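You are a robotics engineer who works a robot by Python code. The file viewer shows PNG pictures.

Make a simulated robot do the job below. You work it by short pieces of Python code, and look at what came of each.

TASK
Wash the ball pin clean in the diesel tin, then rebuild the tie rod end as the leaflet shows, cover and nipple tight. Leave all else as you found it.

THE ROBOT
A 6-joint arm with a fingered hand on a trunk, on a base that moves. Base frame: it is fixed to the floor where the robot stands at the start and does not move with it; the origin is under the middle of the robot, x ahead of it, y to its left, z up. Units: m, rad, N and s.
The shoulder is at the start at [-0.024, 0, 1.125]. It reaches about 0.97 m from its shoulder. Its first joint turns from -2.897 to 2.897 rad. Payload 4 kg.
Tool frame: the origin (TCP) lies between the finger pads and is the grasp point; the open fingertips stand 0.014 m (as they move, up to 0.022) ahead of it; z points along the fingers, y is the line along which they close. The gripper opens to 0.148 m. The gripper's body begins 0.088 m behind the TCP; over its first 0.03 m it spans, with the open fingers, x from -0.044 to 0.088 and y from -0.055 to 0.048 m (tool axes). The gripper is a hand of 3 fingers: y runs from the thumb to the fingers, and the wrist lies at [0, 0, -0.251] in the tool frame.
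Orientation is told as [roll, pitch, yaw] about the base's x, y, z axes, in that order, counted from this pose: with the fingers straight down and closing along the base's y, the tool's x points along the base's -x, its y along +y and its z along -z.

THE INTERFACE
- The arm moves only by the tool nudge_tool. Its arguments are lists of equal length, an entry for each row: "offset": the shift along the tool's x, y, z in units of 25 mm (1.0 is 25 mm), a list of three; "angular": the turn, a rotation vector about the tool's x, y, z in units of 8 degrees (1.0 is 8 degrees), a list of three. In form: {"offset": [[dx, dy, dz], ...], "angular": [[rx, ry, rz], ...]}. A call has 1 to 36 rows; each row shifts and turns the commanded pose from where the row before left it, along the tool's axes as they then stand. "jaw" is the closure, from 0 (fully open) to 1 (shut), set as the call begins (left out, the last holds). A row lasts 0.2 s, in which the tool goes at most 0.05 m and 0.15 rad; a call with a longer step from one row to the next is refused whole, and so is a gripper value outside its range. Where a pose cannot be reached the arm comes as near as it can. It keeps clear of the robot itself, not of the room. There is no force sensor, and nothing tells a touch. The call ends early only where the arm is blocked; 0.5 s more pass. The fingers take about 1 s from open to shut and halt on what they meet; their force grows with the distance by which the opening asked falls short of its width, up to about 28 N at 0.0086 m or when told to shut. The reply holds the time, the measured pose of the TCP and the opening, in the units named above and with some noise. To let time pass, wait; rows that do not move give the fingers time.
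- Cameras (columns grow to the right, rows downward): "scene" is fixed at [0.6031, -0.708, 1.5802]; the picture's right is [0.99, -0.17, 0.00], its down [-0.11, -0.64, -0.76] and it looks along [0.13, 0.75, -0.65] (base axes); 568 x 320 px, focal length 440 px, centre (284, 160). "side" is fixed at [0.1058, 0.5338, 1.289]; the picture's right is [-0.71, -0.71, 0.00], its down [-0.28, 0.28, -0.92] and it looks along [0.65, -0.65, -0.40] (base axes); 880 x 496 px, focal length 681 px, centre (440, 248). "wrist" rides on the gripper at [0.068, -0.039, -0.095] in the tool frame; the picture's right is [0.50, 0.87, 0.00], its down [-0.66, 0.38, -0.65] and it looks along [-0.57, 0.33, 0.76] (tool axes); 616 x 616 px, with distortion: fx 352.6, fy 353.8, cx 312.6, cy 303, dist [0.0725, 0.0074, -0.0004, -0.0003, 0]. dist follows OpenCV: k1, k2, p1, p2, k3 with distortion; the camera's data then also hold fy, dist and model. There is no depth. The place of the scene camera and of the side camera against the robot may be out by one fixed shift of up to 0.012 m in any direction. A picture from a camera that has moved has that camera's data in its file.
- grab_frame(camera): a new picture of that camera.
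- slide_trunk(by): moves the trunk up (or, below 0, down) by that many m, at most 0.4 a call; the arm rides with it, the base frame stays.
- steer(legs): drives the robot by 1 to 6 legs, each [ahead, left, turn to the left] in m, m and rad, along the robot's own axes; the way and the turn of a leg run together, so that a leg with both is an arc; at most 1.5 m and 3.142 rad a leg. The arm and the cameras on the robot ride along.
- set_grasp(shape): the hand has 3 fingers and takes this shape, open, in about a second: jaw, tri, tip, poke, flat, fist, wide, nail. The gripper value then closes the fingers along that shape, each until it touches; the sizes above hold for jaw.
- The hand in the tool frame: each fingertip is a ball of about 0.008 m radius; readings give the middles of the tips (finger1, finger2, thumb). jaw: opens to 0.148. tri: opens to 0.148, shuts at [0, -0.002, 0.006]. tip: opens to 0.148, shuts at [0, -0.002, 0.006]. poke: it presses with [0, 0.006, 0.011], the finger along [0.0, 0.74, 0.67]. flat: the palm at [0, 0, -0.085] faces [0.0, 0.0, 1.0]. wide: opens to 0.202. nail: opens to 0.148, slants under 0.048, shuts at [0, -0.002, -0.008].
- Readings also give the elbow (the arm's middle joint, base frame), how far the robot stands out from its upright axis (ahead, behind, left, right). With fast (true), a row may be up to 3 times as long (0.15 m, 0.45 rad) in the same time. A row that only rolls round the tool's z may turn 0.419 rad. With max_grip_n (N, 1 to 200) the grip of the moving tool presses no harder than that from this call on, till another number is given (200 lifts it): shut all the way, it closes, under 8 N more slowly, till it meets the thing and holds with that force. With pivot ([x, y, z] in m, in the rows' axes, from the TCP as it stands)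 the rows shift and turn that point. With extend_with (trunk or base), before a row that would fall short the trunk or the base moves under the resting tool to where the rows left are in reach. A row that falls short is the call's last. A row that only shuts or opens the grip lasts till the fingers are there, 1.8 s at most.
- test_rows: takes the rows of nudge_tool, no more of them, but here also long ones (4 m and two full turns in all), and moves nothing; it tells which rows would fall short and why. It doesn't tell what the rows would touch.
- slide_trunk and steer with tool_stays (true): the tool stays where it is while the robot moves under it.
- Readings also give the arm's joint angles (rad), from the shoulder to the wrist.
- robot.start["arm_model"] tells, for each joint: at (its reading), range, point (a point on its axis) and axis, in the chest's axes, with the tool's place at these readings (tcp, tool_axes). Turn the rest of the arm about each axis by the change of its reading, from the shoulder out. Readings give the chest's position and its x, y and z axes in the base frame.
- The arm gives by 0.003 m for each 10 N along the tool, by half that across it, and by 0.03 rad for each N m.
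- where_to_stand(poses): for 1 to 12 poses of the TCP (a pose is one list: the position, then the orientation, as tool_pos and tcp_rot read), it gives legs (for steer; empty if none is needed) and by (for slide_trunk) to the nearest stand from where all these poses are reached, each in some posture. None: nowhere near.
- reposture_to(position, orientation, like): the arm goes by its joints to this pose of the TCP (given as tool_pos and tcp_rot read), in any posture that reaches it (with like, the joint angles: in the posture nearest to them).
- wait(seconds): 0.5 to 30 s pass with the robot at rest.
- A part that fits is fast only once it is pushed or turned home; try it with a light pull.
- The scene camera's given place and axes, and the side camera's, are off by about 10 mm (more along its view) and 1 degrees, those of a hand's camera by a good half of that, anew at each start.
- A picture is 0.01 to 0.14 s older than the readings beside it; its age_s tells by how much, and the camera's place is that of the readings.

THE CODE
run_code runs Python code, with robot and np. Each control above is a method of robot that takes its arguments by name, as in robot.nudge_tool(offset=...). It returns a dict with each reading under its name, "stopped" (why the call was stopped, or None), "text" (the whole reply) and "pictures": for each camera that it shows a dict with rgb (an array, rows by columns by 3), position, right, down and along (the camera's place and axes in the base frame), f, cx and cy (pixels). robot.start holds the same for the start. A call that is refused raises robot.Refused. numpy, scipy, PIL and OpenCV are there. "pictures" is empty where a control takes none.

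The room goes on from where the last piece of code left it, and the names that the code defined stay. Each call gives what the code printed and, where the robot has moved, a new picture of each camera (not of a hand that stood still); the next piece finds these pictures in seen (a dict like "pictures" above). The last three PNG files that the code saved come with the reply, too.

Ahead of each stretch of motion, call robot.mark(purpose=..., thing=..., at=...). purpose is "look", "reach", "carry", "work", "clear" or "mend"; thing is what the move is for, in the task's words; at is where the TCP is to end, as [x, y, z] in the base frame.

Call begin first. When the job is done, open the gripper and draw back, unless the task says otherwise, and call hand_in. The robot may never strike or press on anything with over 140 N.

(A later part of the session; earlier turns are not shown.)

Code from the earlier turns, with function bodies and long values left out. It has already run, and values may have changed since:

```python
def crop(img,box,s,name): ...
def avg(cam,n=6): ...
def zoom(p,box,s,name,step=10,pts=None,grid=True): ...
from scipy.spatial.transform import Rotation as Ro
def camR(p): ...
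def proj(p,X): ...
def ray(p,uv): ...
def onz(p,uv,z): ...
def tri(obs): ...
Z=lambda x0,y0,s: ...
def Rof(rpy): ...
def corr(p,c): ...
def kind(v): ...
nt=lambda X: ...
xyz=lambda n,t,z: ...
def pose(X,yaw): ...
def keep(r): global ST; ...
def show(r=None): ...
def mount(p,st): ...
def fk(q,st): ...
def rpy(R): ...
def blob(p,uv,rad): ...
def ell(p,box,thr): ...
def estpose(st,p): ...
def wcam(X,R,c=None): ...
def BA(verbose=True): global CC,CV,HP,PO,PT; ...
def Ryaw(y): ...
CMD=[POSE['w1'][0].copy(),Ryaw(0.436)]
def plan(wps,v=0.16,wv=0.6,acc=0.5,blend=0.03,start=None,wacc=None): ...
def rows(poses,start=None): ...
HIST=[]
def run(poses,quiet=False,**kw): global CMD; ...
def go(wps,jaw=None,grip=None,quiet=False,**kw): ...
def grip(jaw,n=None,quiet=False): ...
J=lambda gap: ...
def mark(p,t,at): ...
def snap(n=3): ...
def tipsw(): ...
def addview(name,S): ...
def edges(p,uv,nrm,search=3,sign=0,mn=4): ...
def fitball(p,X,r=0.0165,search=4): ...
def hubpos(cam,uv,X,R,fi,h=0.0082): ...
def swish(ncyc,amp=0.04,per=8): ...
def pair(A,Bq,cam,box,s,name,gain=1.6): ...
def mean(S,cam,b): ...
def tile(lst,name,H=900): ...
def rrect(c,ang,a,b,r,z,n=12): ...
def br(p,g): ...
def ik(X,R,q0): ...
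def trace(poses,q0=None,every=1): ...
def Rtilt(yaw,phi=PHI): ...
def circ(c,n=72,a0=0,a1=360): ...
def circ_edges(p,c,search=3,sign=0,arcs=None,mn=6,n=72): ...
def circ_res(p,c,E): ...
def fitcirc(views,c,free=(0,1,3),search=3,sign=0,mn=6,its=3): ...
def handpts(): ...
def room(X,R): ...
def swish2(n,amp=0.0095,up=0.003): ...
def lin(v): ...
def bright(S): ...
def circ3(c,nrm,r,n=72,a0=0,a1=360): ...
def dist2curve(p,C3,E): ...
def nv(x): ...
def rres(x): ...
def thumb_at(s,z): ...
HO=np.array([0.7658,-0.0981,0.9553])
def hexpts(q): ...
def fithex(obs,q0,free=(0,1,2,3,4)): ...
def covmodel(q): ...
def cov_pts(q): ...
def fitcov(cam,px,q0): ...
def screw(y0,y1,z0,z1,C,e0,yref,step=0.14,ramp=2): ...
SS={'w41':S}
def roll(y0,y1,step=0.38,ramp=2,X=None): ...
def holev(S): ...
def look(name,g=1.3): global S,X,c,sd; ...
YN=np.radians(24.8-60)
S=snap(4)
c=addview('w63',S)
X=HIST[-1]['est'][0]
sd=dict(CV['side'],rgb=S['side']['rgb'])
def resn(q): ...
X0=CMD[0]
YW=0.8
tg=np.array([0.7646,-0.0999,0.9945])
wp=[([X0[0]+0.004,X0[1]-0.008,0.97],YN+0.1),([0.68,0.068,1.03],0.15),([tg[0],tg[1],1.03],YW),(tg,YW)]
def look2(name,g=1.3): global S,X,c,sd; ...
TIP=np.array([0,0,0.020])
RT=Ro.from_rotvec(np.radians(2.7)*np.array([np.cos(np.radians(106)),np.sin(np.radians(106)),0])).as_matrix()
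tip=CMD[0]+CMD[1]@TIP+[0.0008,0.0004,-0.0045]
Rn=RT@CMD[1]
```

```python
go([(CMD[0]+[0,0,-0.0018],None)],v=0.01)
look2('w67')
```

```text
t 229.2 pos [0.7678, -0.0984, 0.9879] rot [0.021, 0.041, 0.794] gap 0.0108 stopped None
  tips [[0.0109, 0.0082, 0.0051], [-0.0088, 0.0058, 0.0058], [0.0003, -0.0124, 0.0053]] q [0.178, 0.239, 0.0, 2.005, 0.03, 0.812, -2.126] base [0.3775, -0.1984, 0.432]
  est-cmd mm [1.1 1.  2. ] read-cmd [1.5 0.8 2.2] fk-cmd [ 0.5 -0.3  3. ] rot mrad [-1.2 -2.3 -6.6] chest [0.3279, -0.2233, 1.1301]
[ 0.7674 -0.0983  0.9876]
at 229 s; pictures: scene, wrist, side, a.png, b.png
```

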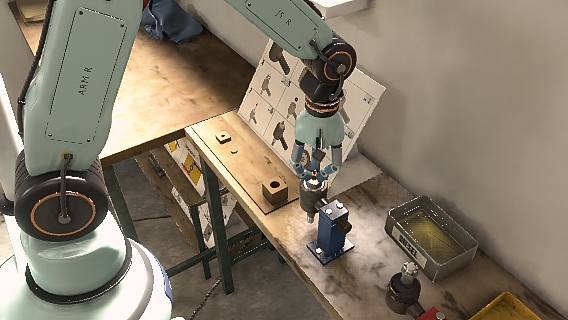

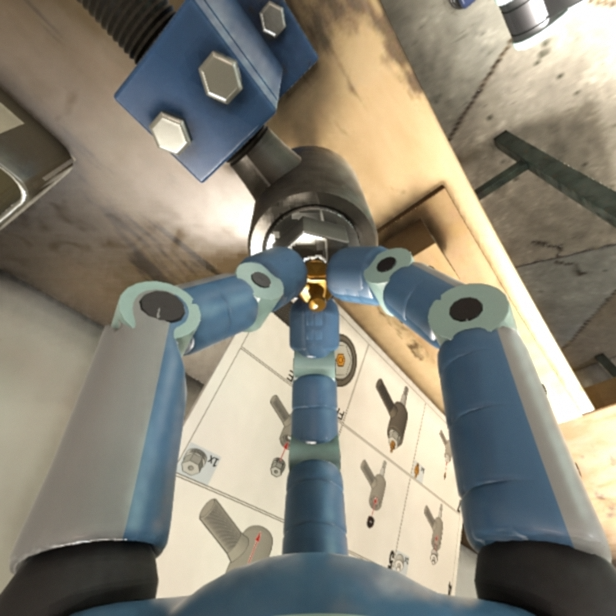

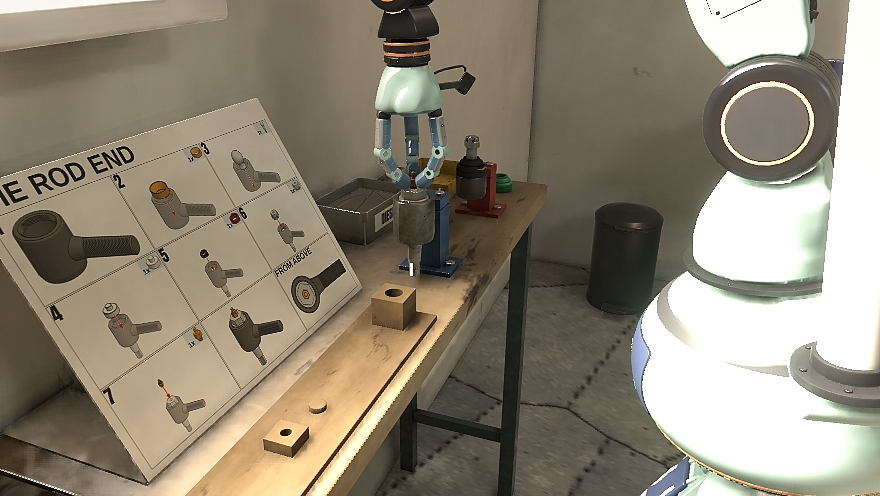

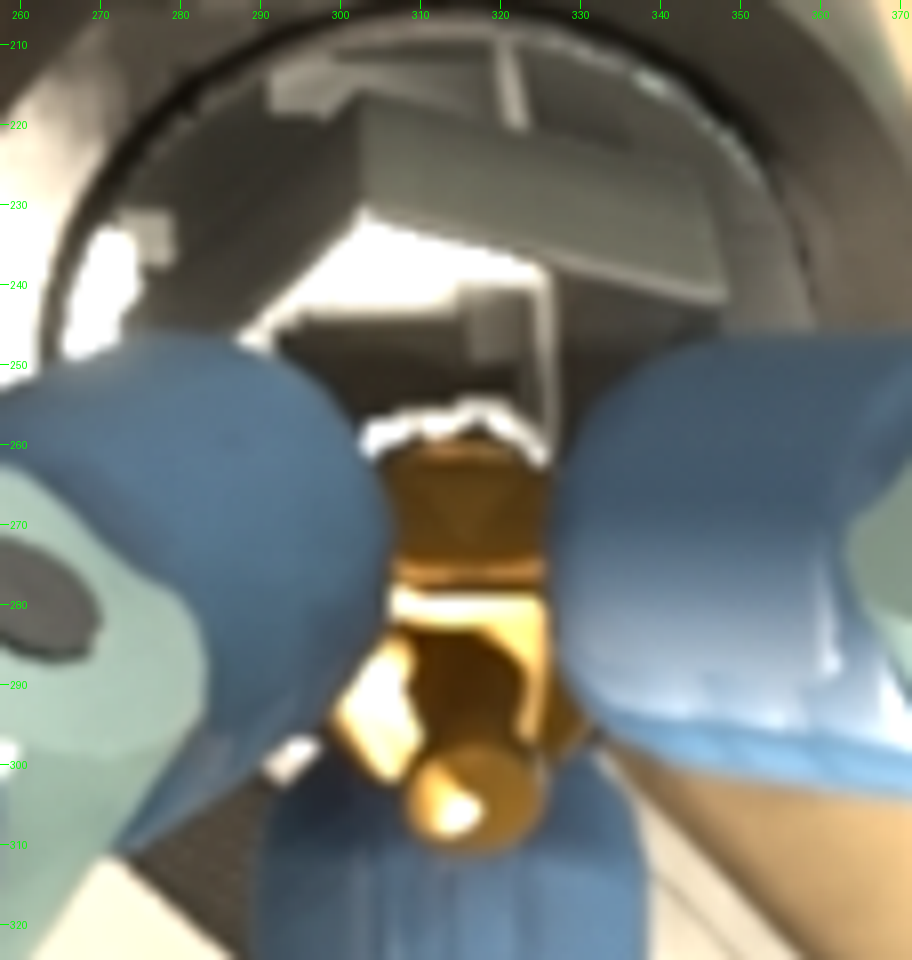

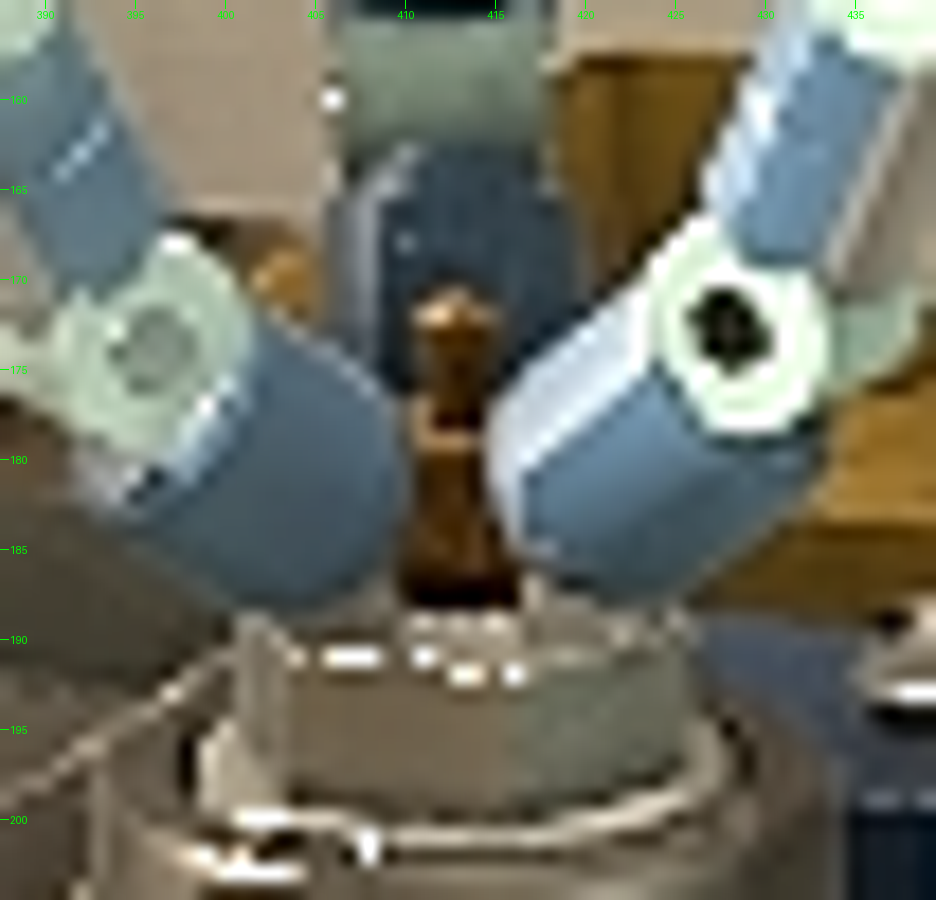

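```python
mark('work','nipple',[HO[0],HO[1],0.9855])
tip0=CMD[0]+CMD[1]@TIP; tl=Ro.from_matrix(Ryaw(0.8).T@CMD[1]).as_rotvec(); tip1=np.array([0.7652,-0.0992,tip0[2]-0.0003]); print(tip0,tl)
ys=[rpy(R)[2] for _,R in roll(0.8,-1.3,step=0.135)]
P=[]
for y in ys:
    s=(0.8-y)/2.1; R=Ryaw(y)@Ro.from_rotvec(tl*(1-s)).as_matrix(); t=tip0+(tip1-tip0)*s; P.append((t-R@TIP,R))
run(P,max_grip_n=12); YW=-1.3
look2('w68')
```

```text
[ 0.7654 -0.0995  0.9657] [-0.0234  0.0409 -0.    ]
t 233.3 pos [0.7645, -0.0992, 0.9863] rot [0.004, -0.001, -1.304] gap 0.0115 stopped None
  tips [[0.0102, 0.0077, 0.0053], [-0.0088, 0.0058, 0.0058], [0.0003, -0.0124, 0.0053]] q [0.178, 0.213, 0.0, 2.049, 0.035, 0.747, -0.037] base [0.3775, -0.1984, 0.432]
  est-cmd mm [ 0.3 -0.2  1.5] read-cmd [-0.7  0.   0.9] fk-cmd [ 0.4 -0.4  2.6] rot mrad [ 1.4 -2.7 -3.1] chest [0.3278, -0.2236, 1.1301]
[ 0.7655 -0.0994  0.9869]
at 233 s; pictures: scene, wrist, side, a.png, b.png
```

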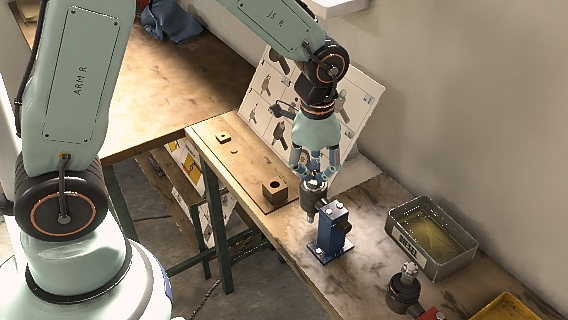

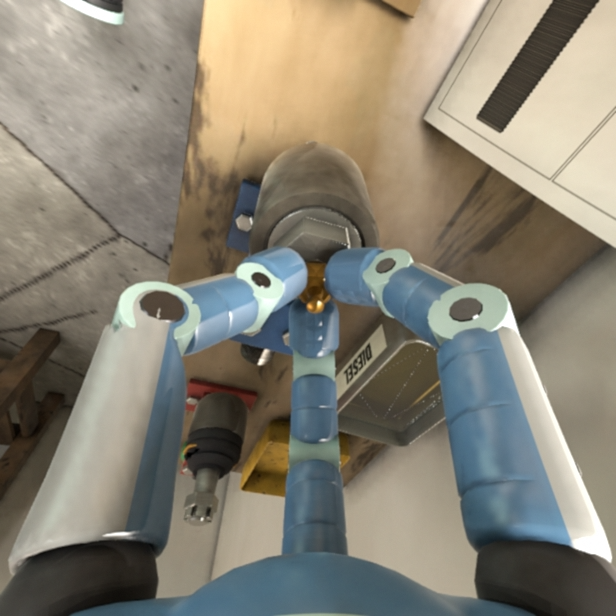

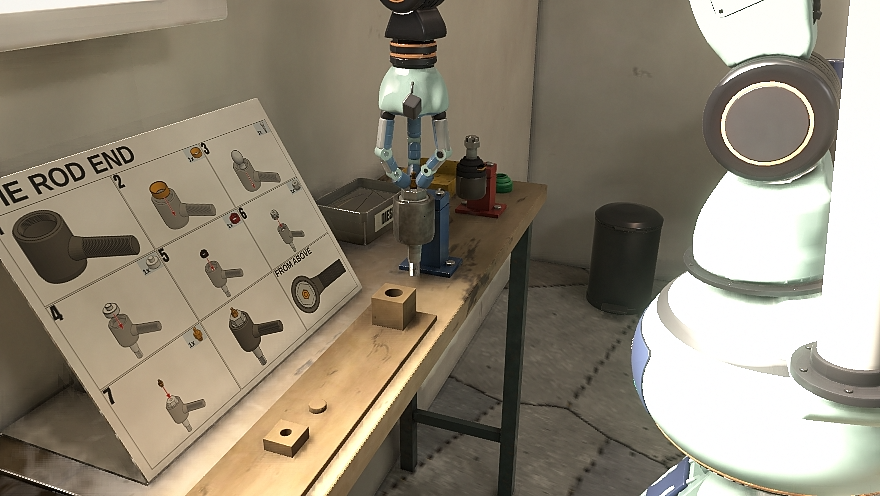

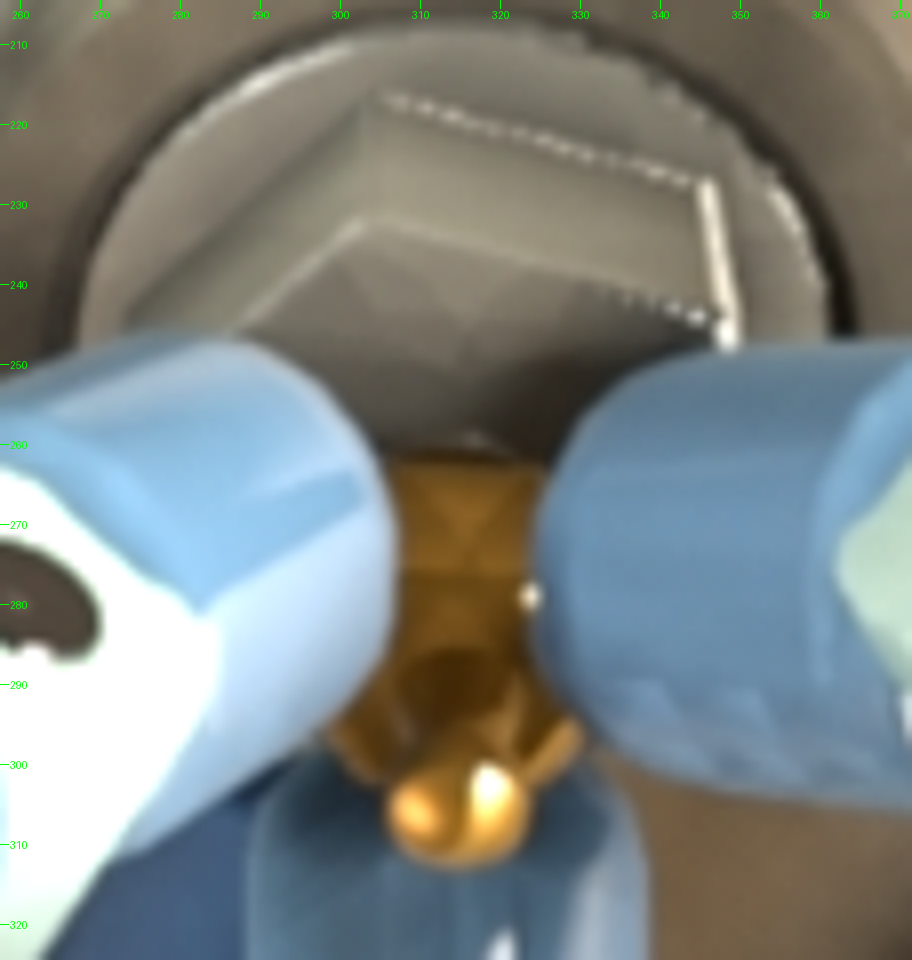

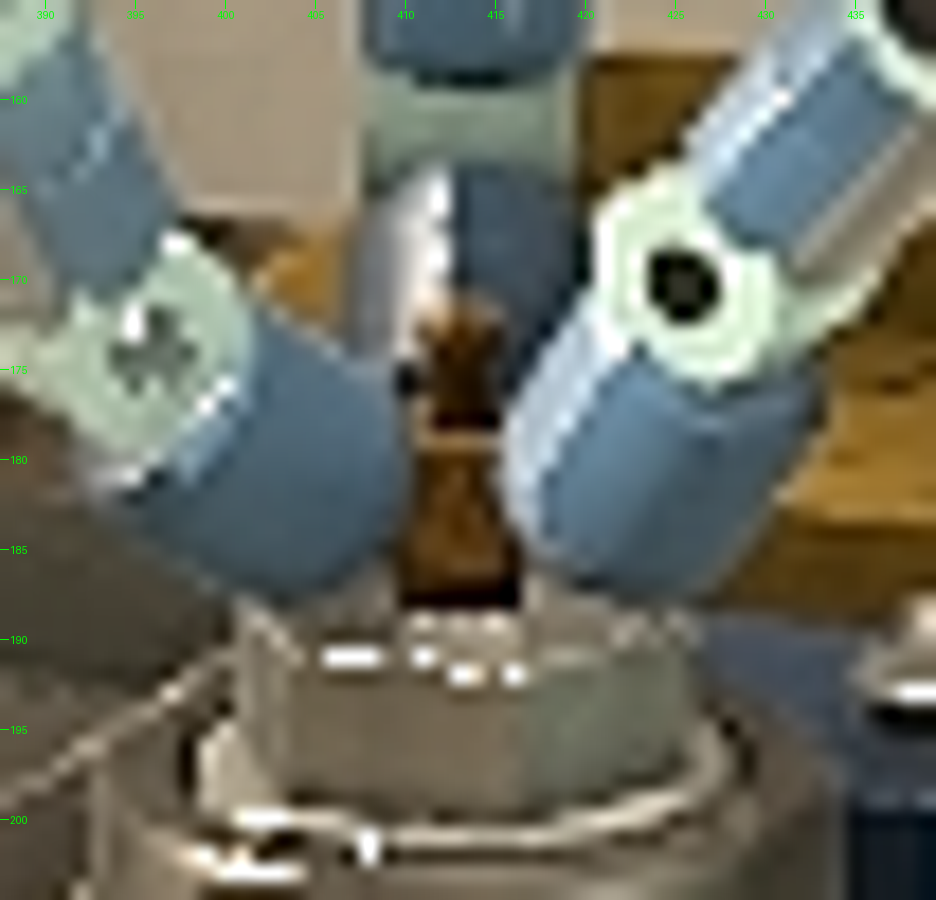

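```python
Xn=CMD[0]+[0,0,-0.0004]
run([(Xn,CMD[1])]+roll(YW,-4.25,step=0.22,X=Xn)); YW=-4.25
look2('w69',1.8)
```

```text
t 237.2 pos [0.7665, -0.0978, 0.9865] rot [0.002, 0.0, 2.025] gap 0.011 stopped None
  tips [[0.0102, 0.0077, 0.0053], [-0.0088, 0.0058, 0.0058], [0.0003, -0.0124, 0.0053]] q [0.176, 0.218, 0.0, 2.044, 0.035, 0.752, 2.922] base [0.3774, -0.1984, 0.432]
  est-cmd mm [0.8 1.3 1.8] read-cmd [1.3 1.4 1.5] fk-cmd [0.6 0.8 2.1] rot mrad [-1.5  1.6 -8.1] chest [0.3278, -0.2233, 1.1301]
[ 0.766  -0.0979  0.9868]
at 237 s; pictures: scene, wrist, side, a.png, b.png
```

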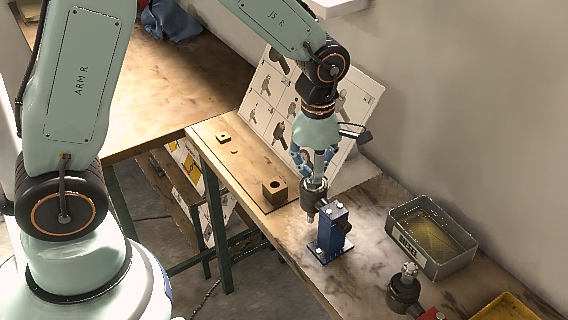

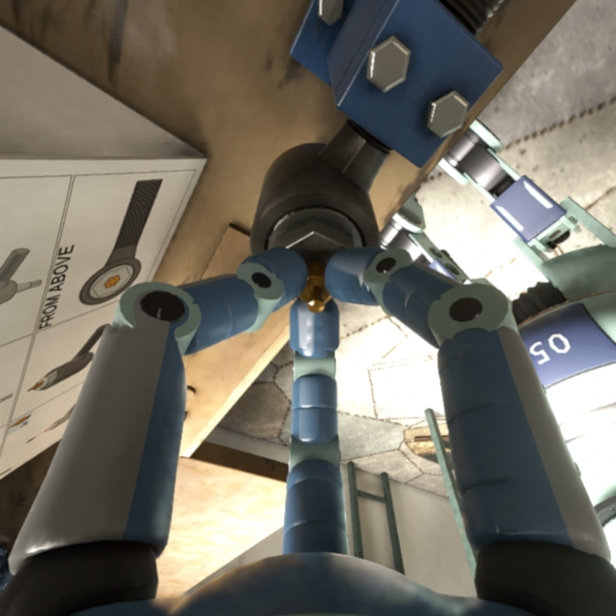

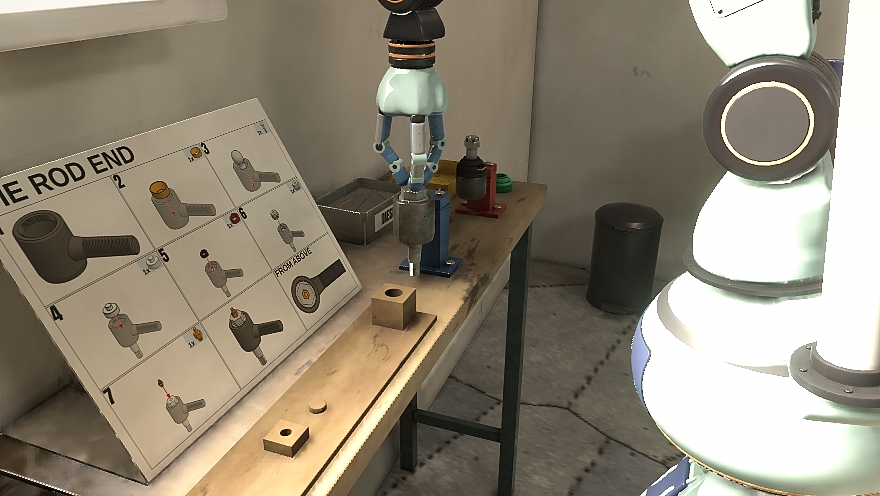

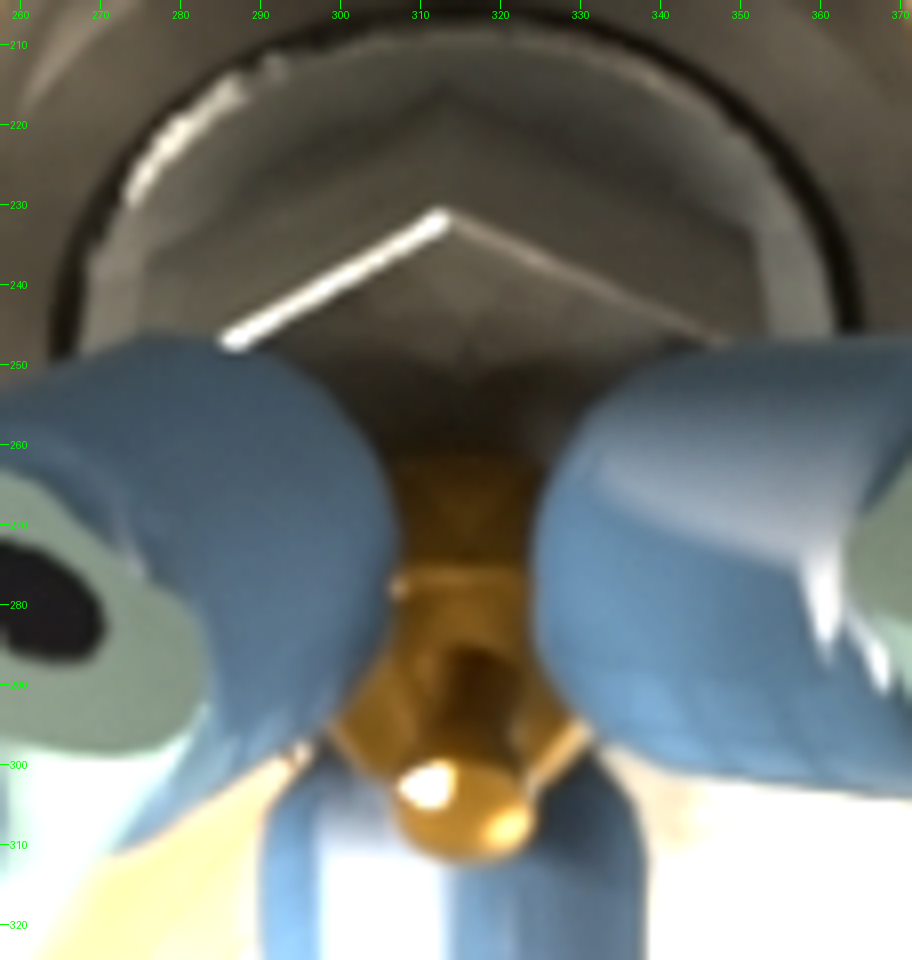

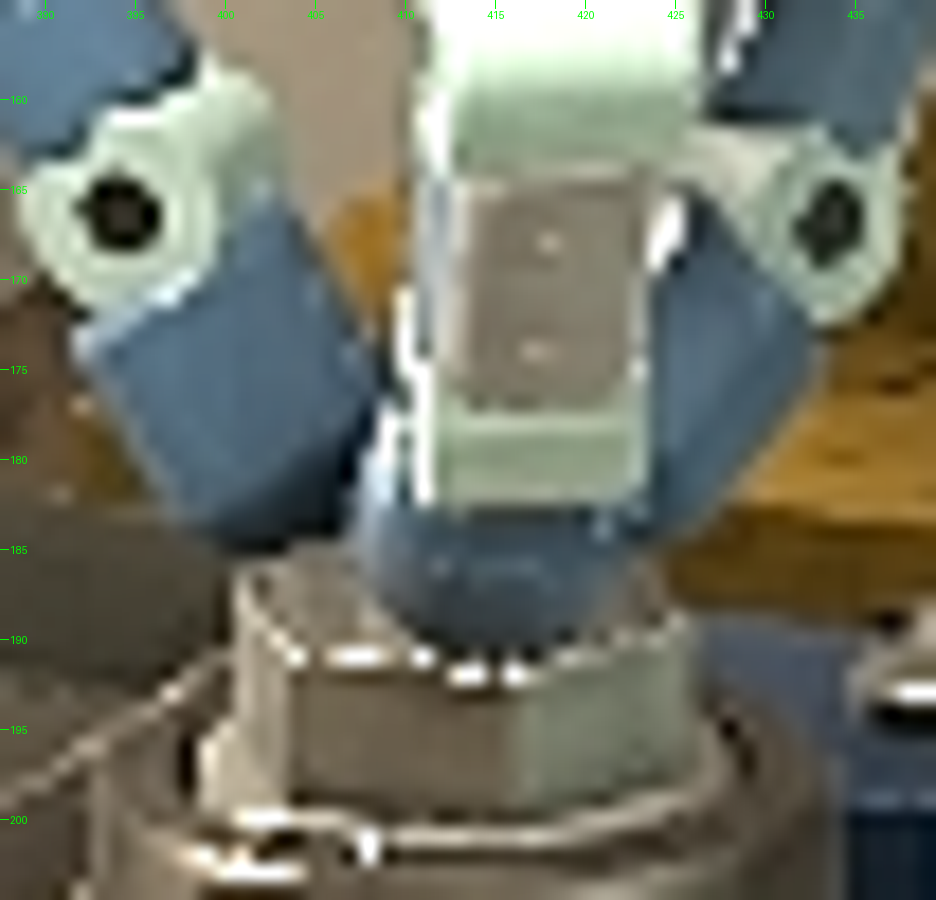

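```python
Xn=np.array([0.7651,-0.0991,0.9853]); Y1=YW+np.radians(300)
run([(Xn,CMD[1])]*3+roll(YW,Y1,X=Xn),jaw=J(0.026)); YW=Y1
look2('w70')
```

```text
t 242.1 pos [0.7654, -0.098, 0.9852] rot [0.001, 0.0, 0.985] gap 0.0273 stopped None
  tips [[0.018, 0.0098, 0.0063], [-0.018, 0.0101, 0.0066], [-0.0004, -0.0216, 0.0052]] q [0.178, 0.215, 0.0, 2.051, 0.035, 0.745, -2.323] base [0.3775, -0.1984, 0.432]
  est-cmd mm [-0.1  0.9  0.7] read-cmd [ 0.3  1.1 -0.1] fk-cmd [ 0.1 -0.5  1.2] rot mrad [ 0.4 -0.4 -1.1] chest [0.3281, -0.2233, 1.1301]
[ 0.765  -0.0982  0.986 ]
at 242 s; pictures: scene, wrist, side, a.png, b.png
```

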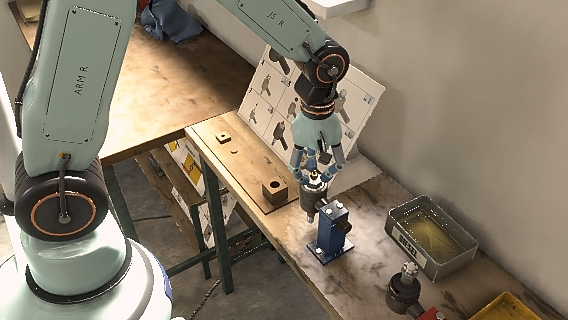

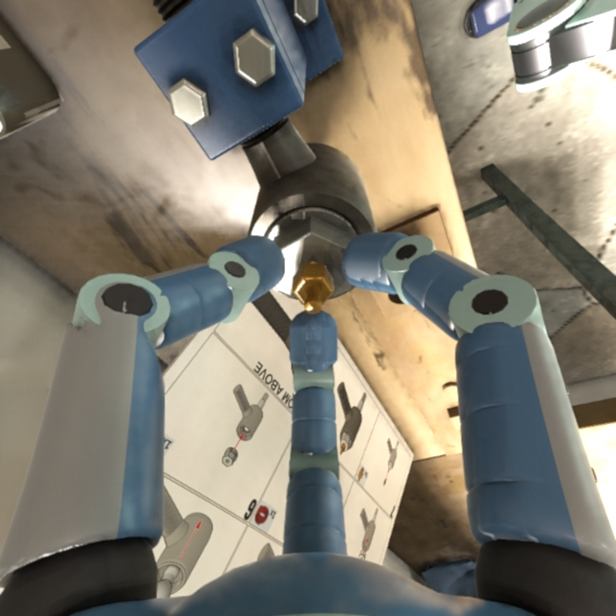

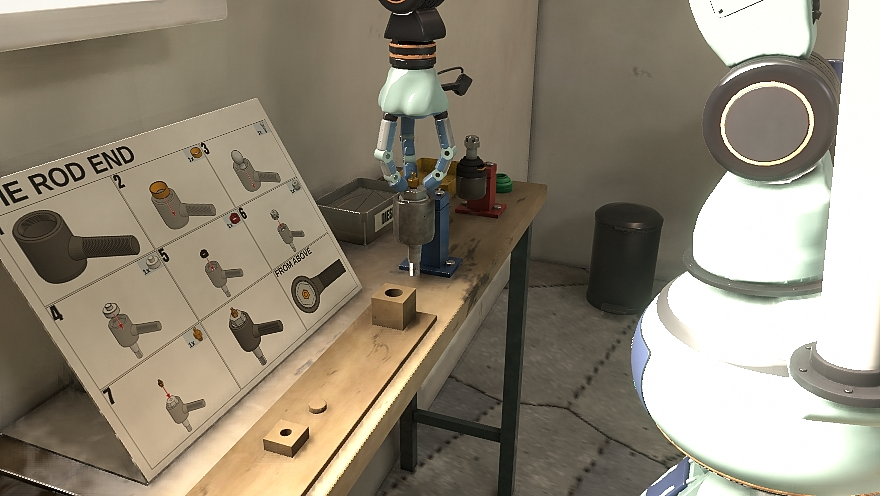

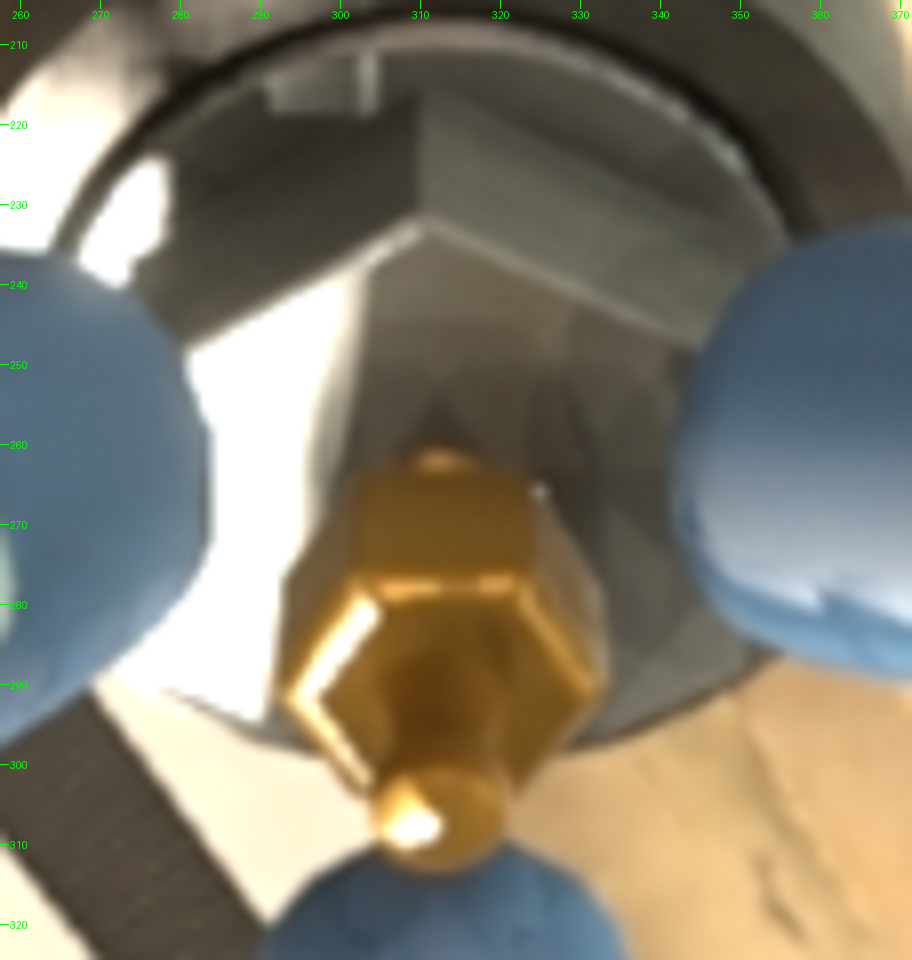

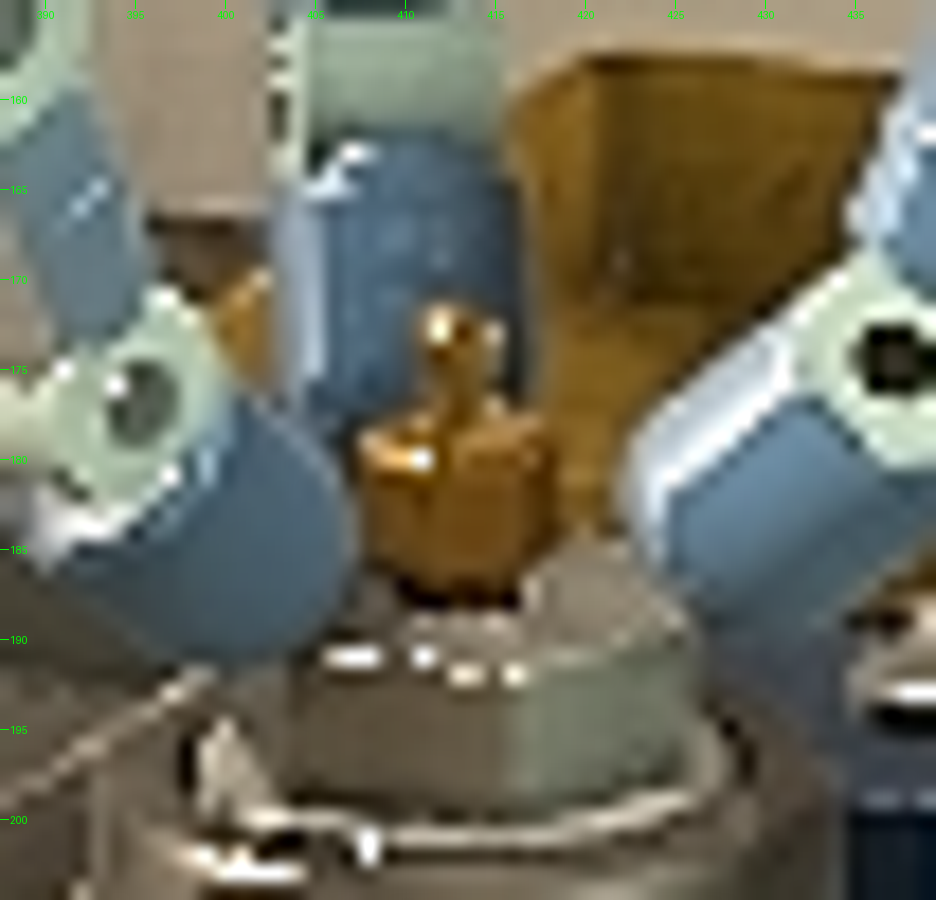

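```python
Xn=CMD[0]+[0.0005,0,-0.0002]
run([(Xn,CMD[1])]*5+roll(YW,YW-1.6,step=0.2,X=Xn),jaw=1,max_grip_n=15); YW-=1.6
look2('w71')
```

```text
t 246.4 pos [0.7669, -0.0981, 0.9842] rot [-0.008, 0.001, -0.618] gap 0.009 stopped None
  tips [[0.0106, 0.0064, 0.006], [-0.0107, 0.0063, 0.0055], [0.0002, -0.0116, 0.0059]] q [0.175, 0.222, 0.0, 2.044, 0.028, 0.752, -0.712] base [0.3775, -0.1984, 0.432]
  est-cmd mm [ 0.4  0.6 -0.4] read-cmd [ 1.3  1.  -0.9] fk-cmd [ 0.  -0.5  0.3] rot mrad [-4.9  4.9 -3.7] chest [0.328, -0.2236, 1.1301]
[ 0.766  -0.0985  0.9847]
at 246 s; pictures: scene, wrist, side, a.png, b.png
```

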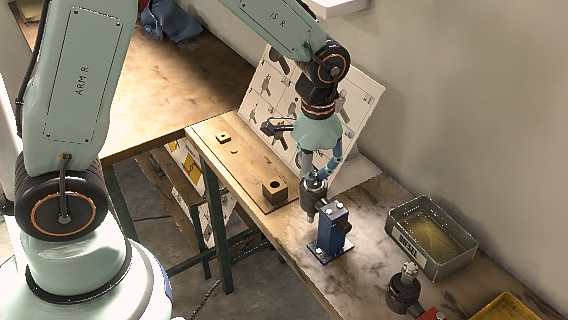

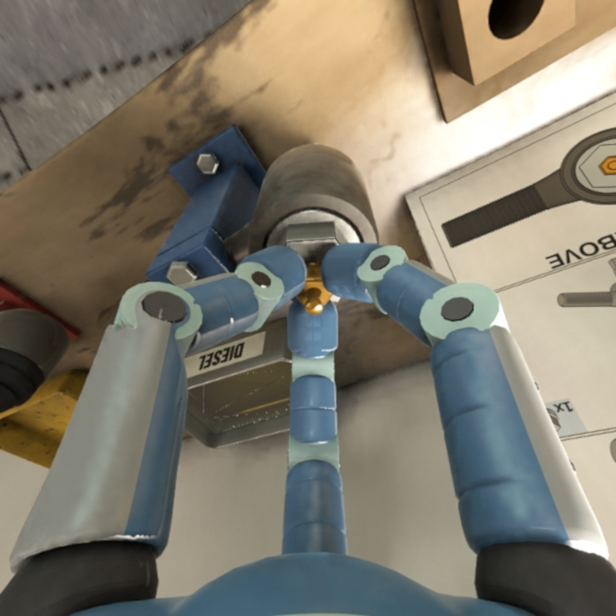

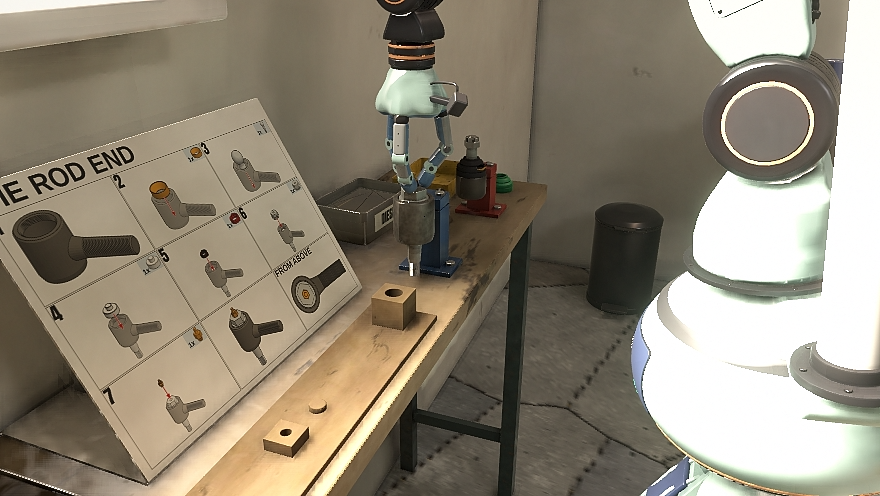

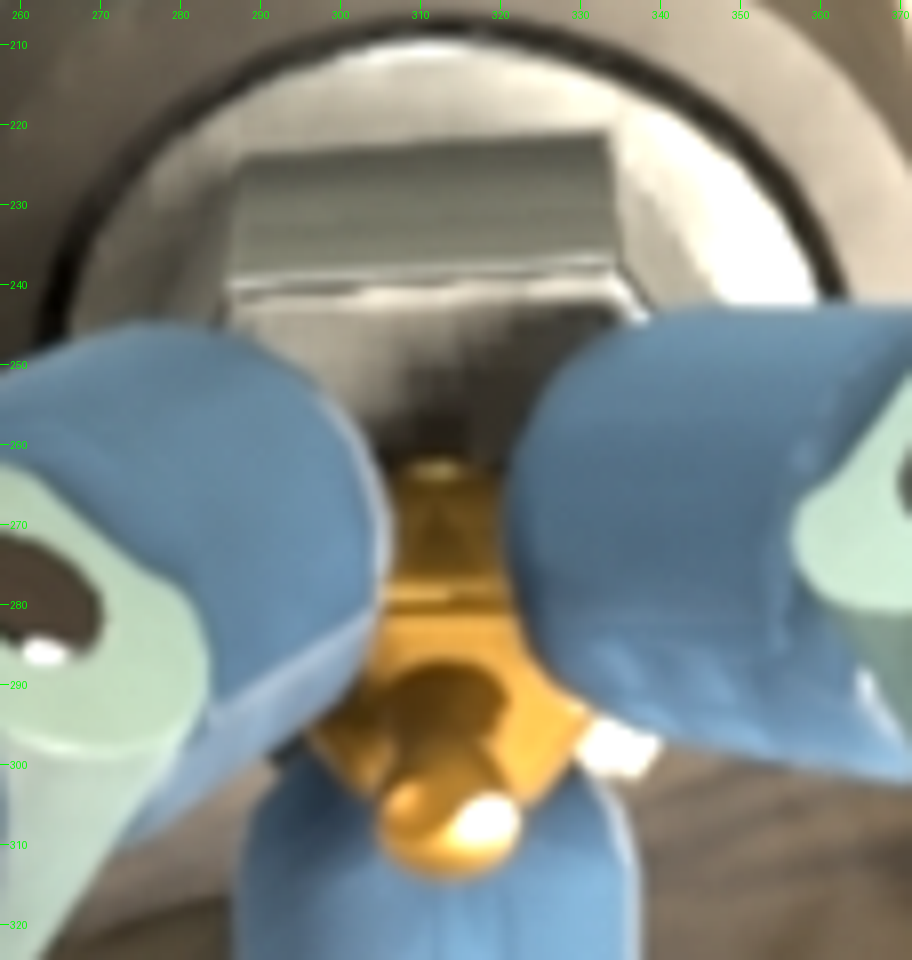

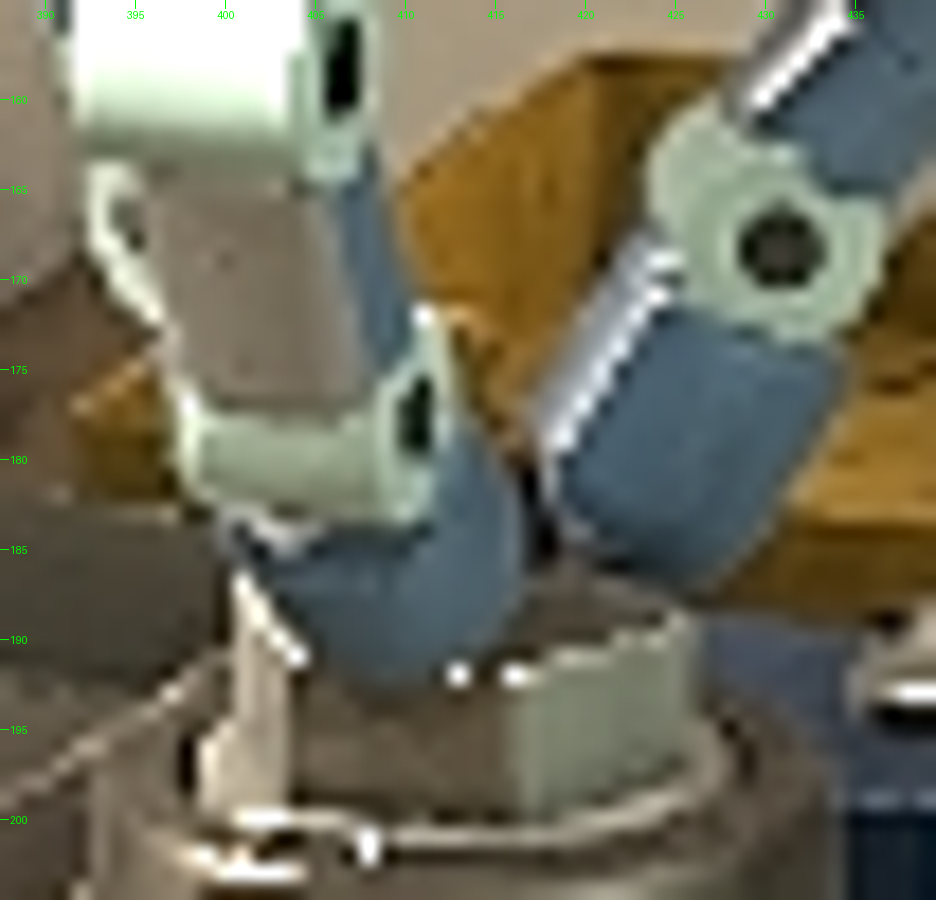

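```python
run(roll(YW,YW-1.75,step=0.22)); YW-=1.75
look2('w72')
```

```text
t 248.9 pos [0.7669, -0.0982, 0.9843] rot [-0.001, 0.0, -2.369] gap 0.0091 stopped None
  tips [[0.0106, 0.0064, 0.006], [-0.0107, 0.0063, 0.0055], [0.0002, -0.0116, 0.0059]] q [0.178, 0.218, 0.0, 2.047, 0.035, 0.747, 1.031] base [0.3775, -0.1984, 0.432]
  est-cmd mm [0.5 0.4 0.2] read-cmd [ 1.3  0.9 -0.8] fk-cmd [ 0.3 -0.1  1.3] rot mrad [ 0.7  0.1 -6.6] chest [0.3279, -0.2232, 1.1301]
[ 0.7661 -0.0987  0.9853]
at 249 s; pictures: scene, wrist, side, a.png, b.png
```

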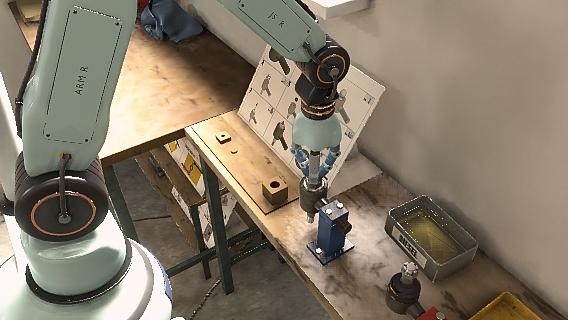

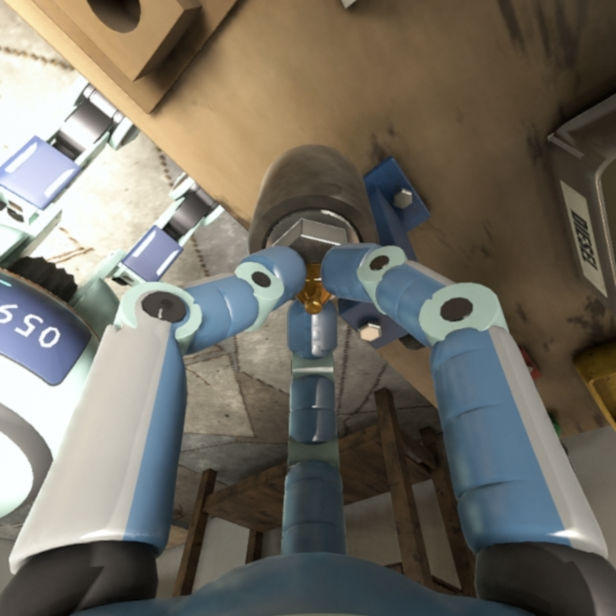

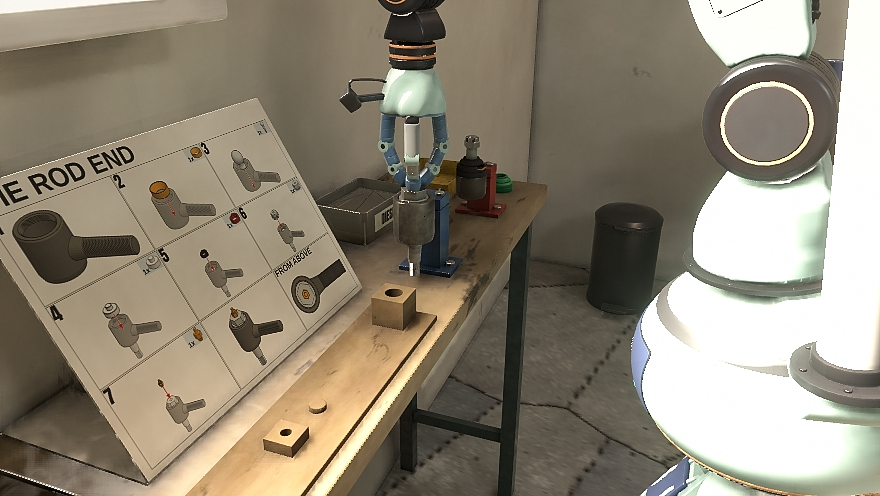

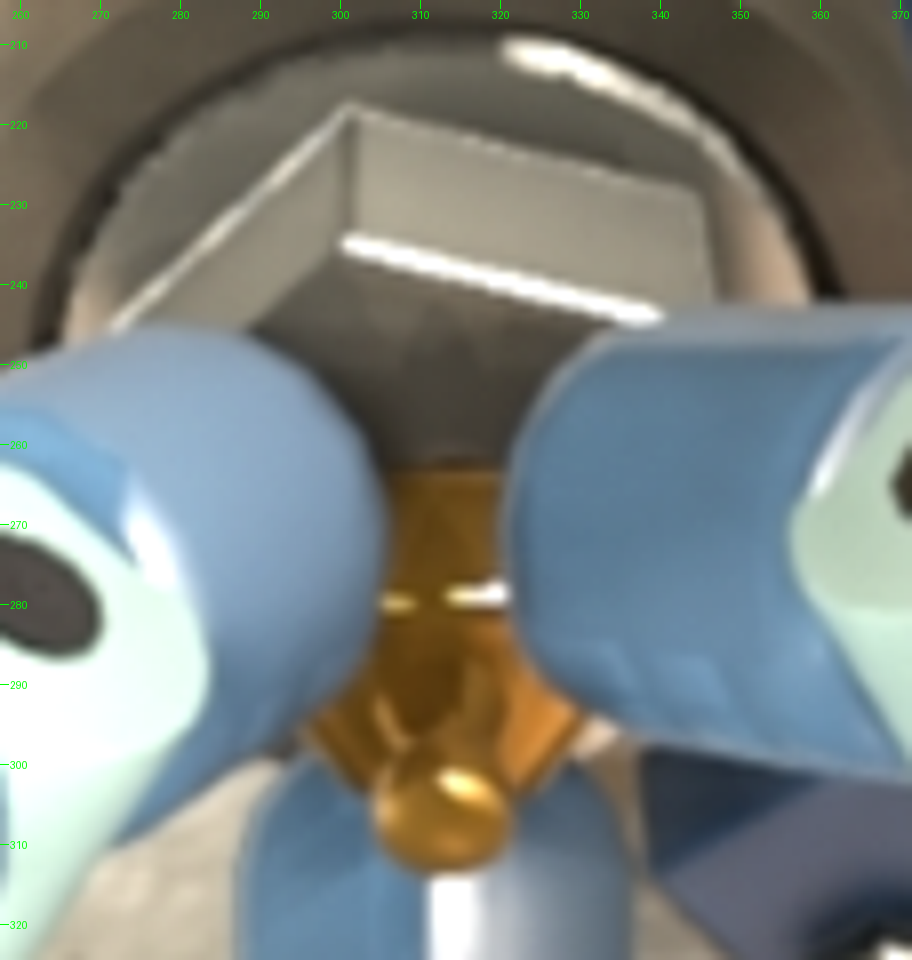

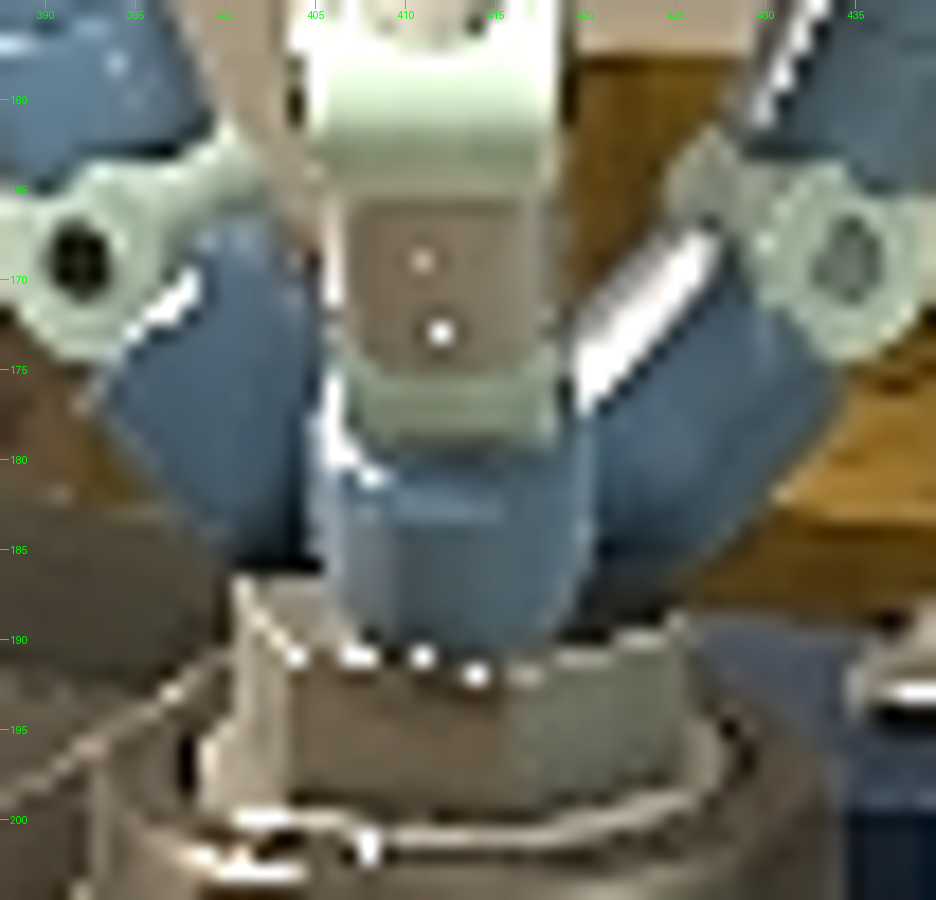

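```python
run(roll(YW,-4.25,step=0.22)); YW=-4.25
look2('w73',1.8)
```

```text
t 251.5 pos [0.767, -0.0979, 0.9843] rot [0.003, -0.002, 2.033] gap 0.0082 stopped None
  tips [[0.0106, 0.0064, 0.006], [-0.0104, 0.0062, 0.006], [0.0002, -0.0116, 0.0059]] q [0.178, 0.218, 0.0, 2.046, 0.037, 0.749, 2.913] base [0.3775, -0.1984, 0.432]
  est-cmd mm [ 0.7  1.  -0.6] read-cmd [ 1.4  1.2 -0.8] fk-cmd [0.5 0.2 1.4] rot mrad [-0.4  2.7 -0.7] chest [0.3282, -0.2232, 1.1301]
[ 0.7663 -0.0981  0.9845]
at 251 s; pictures: scene, wrist, side, a.png, b.png
```

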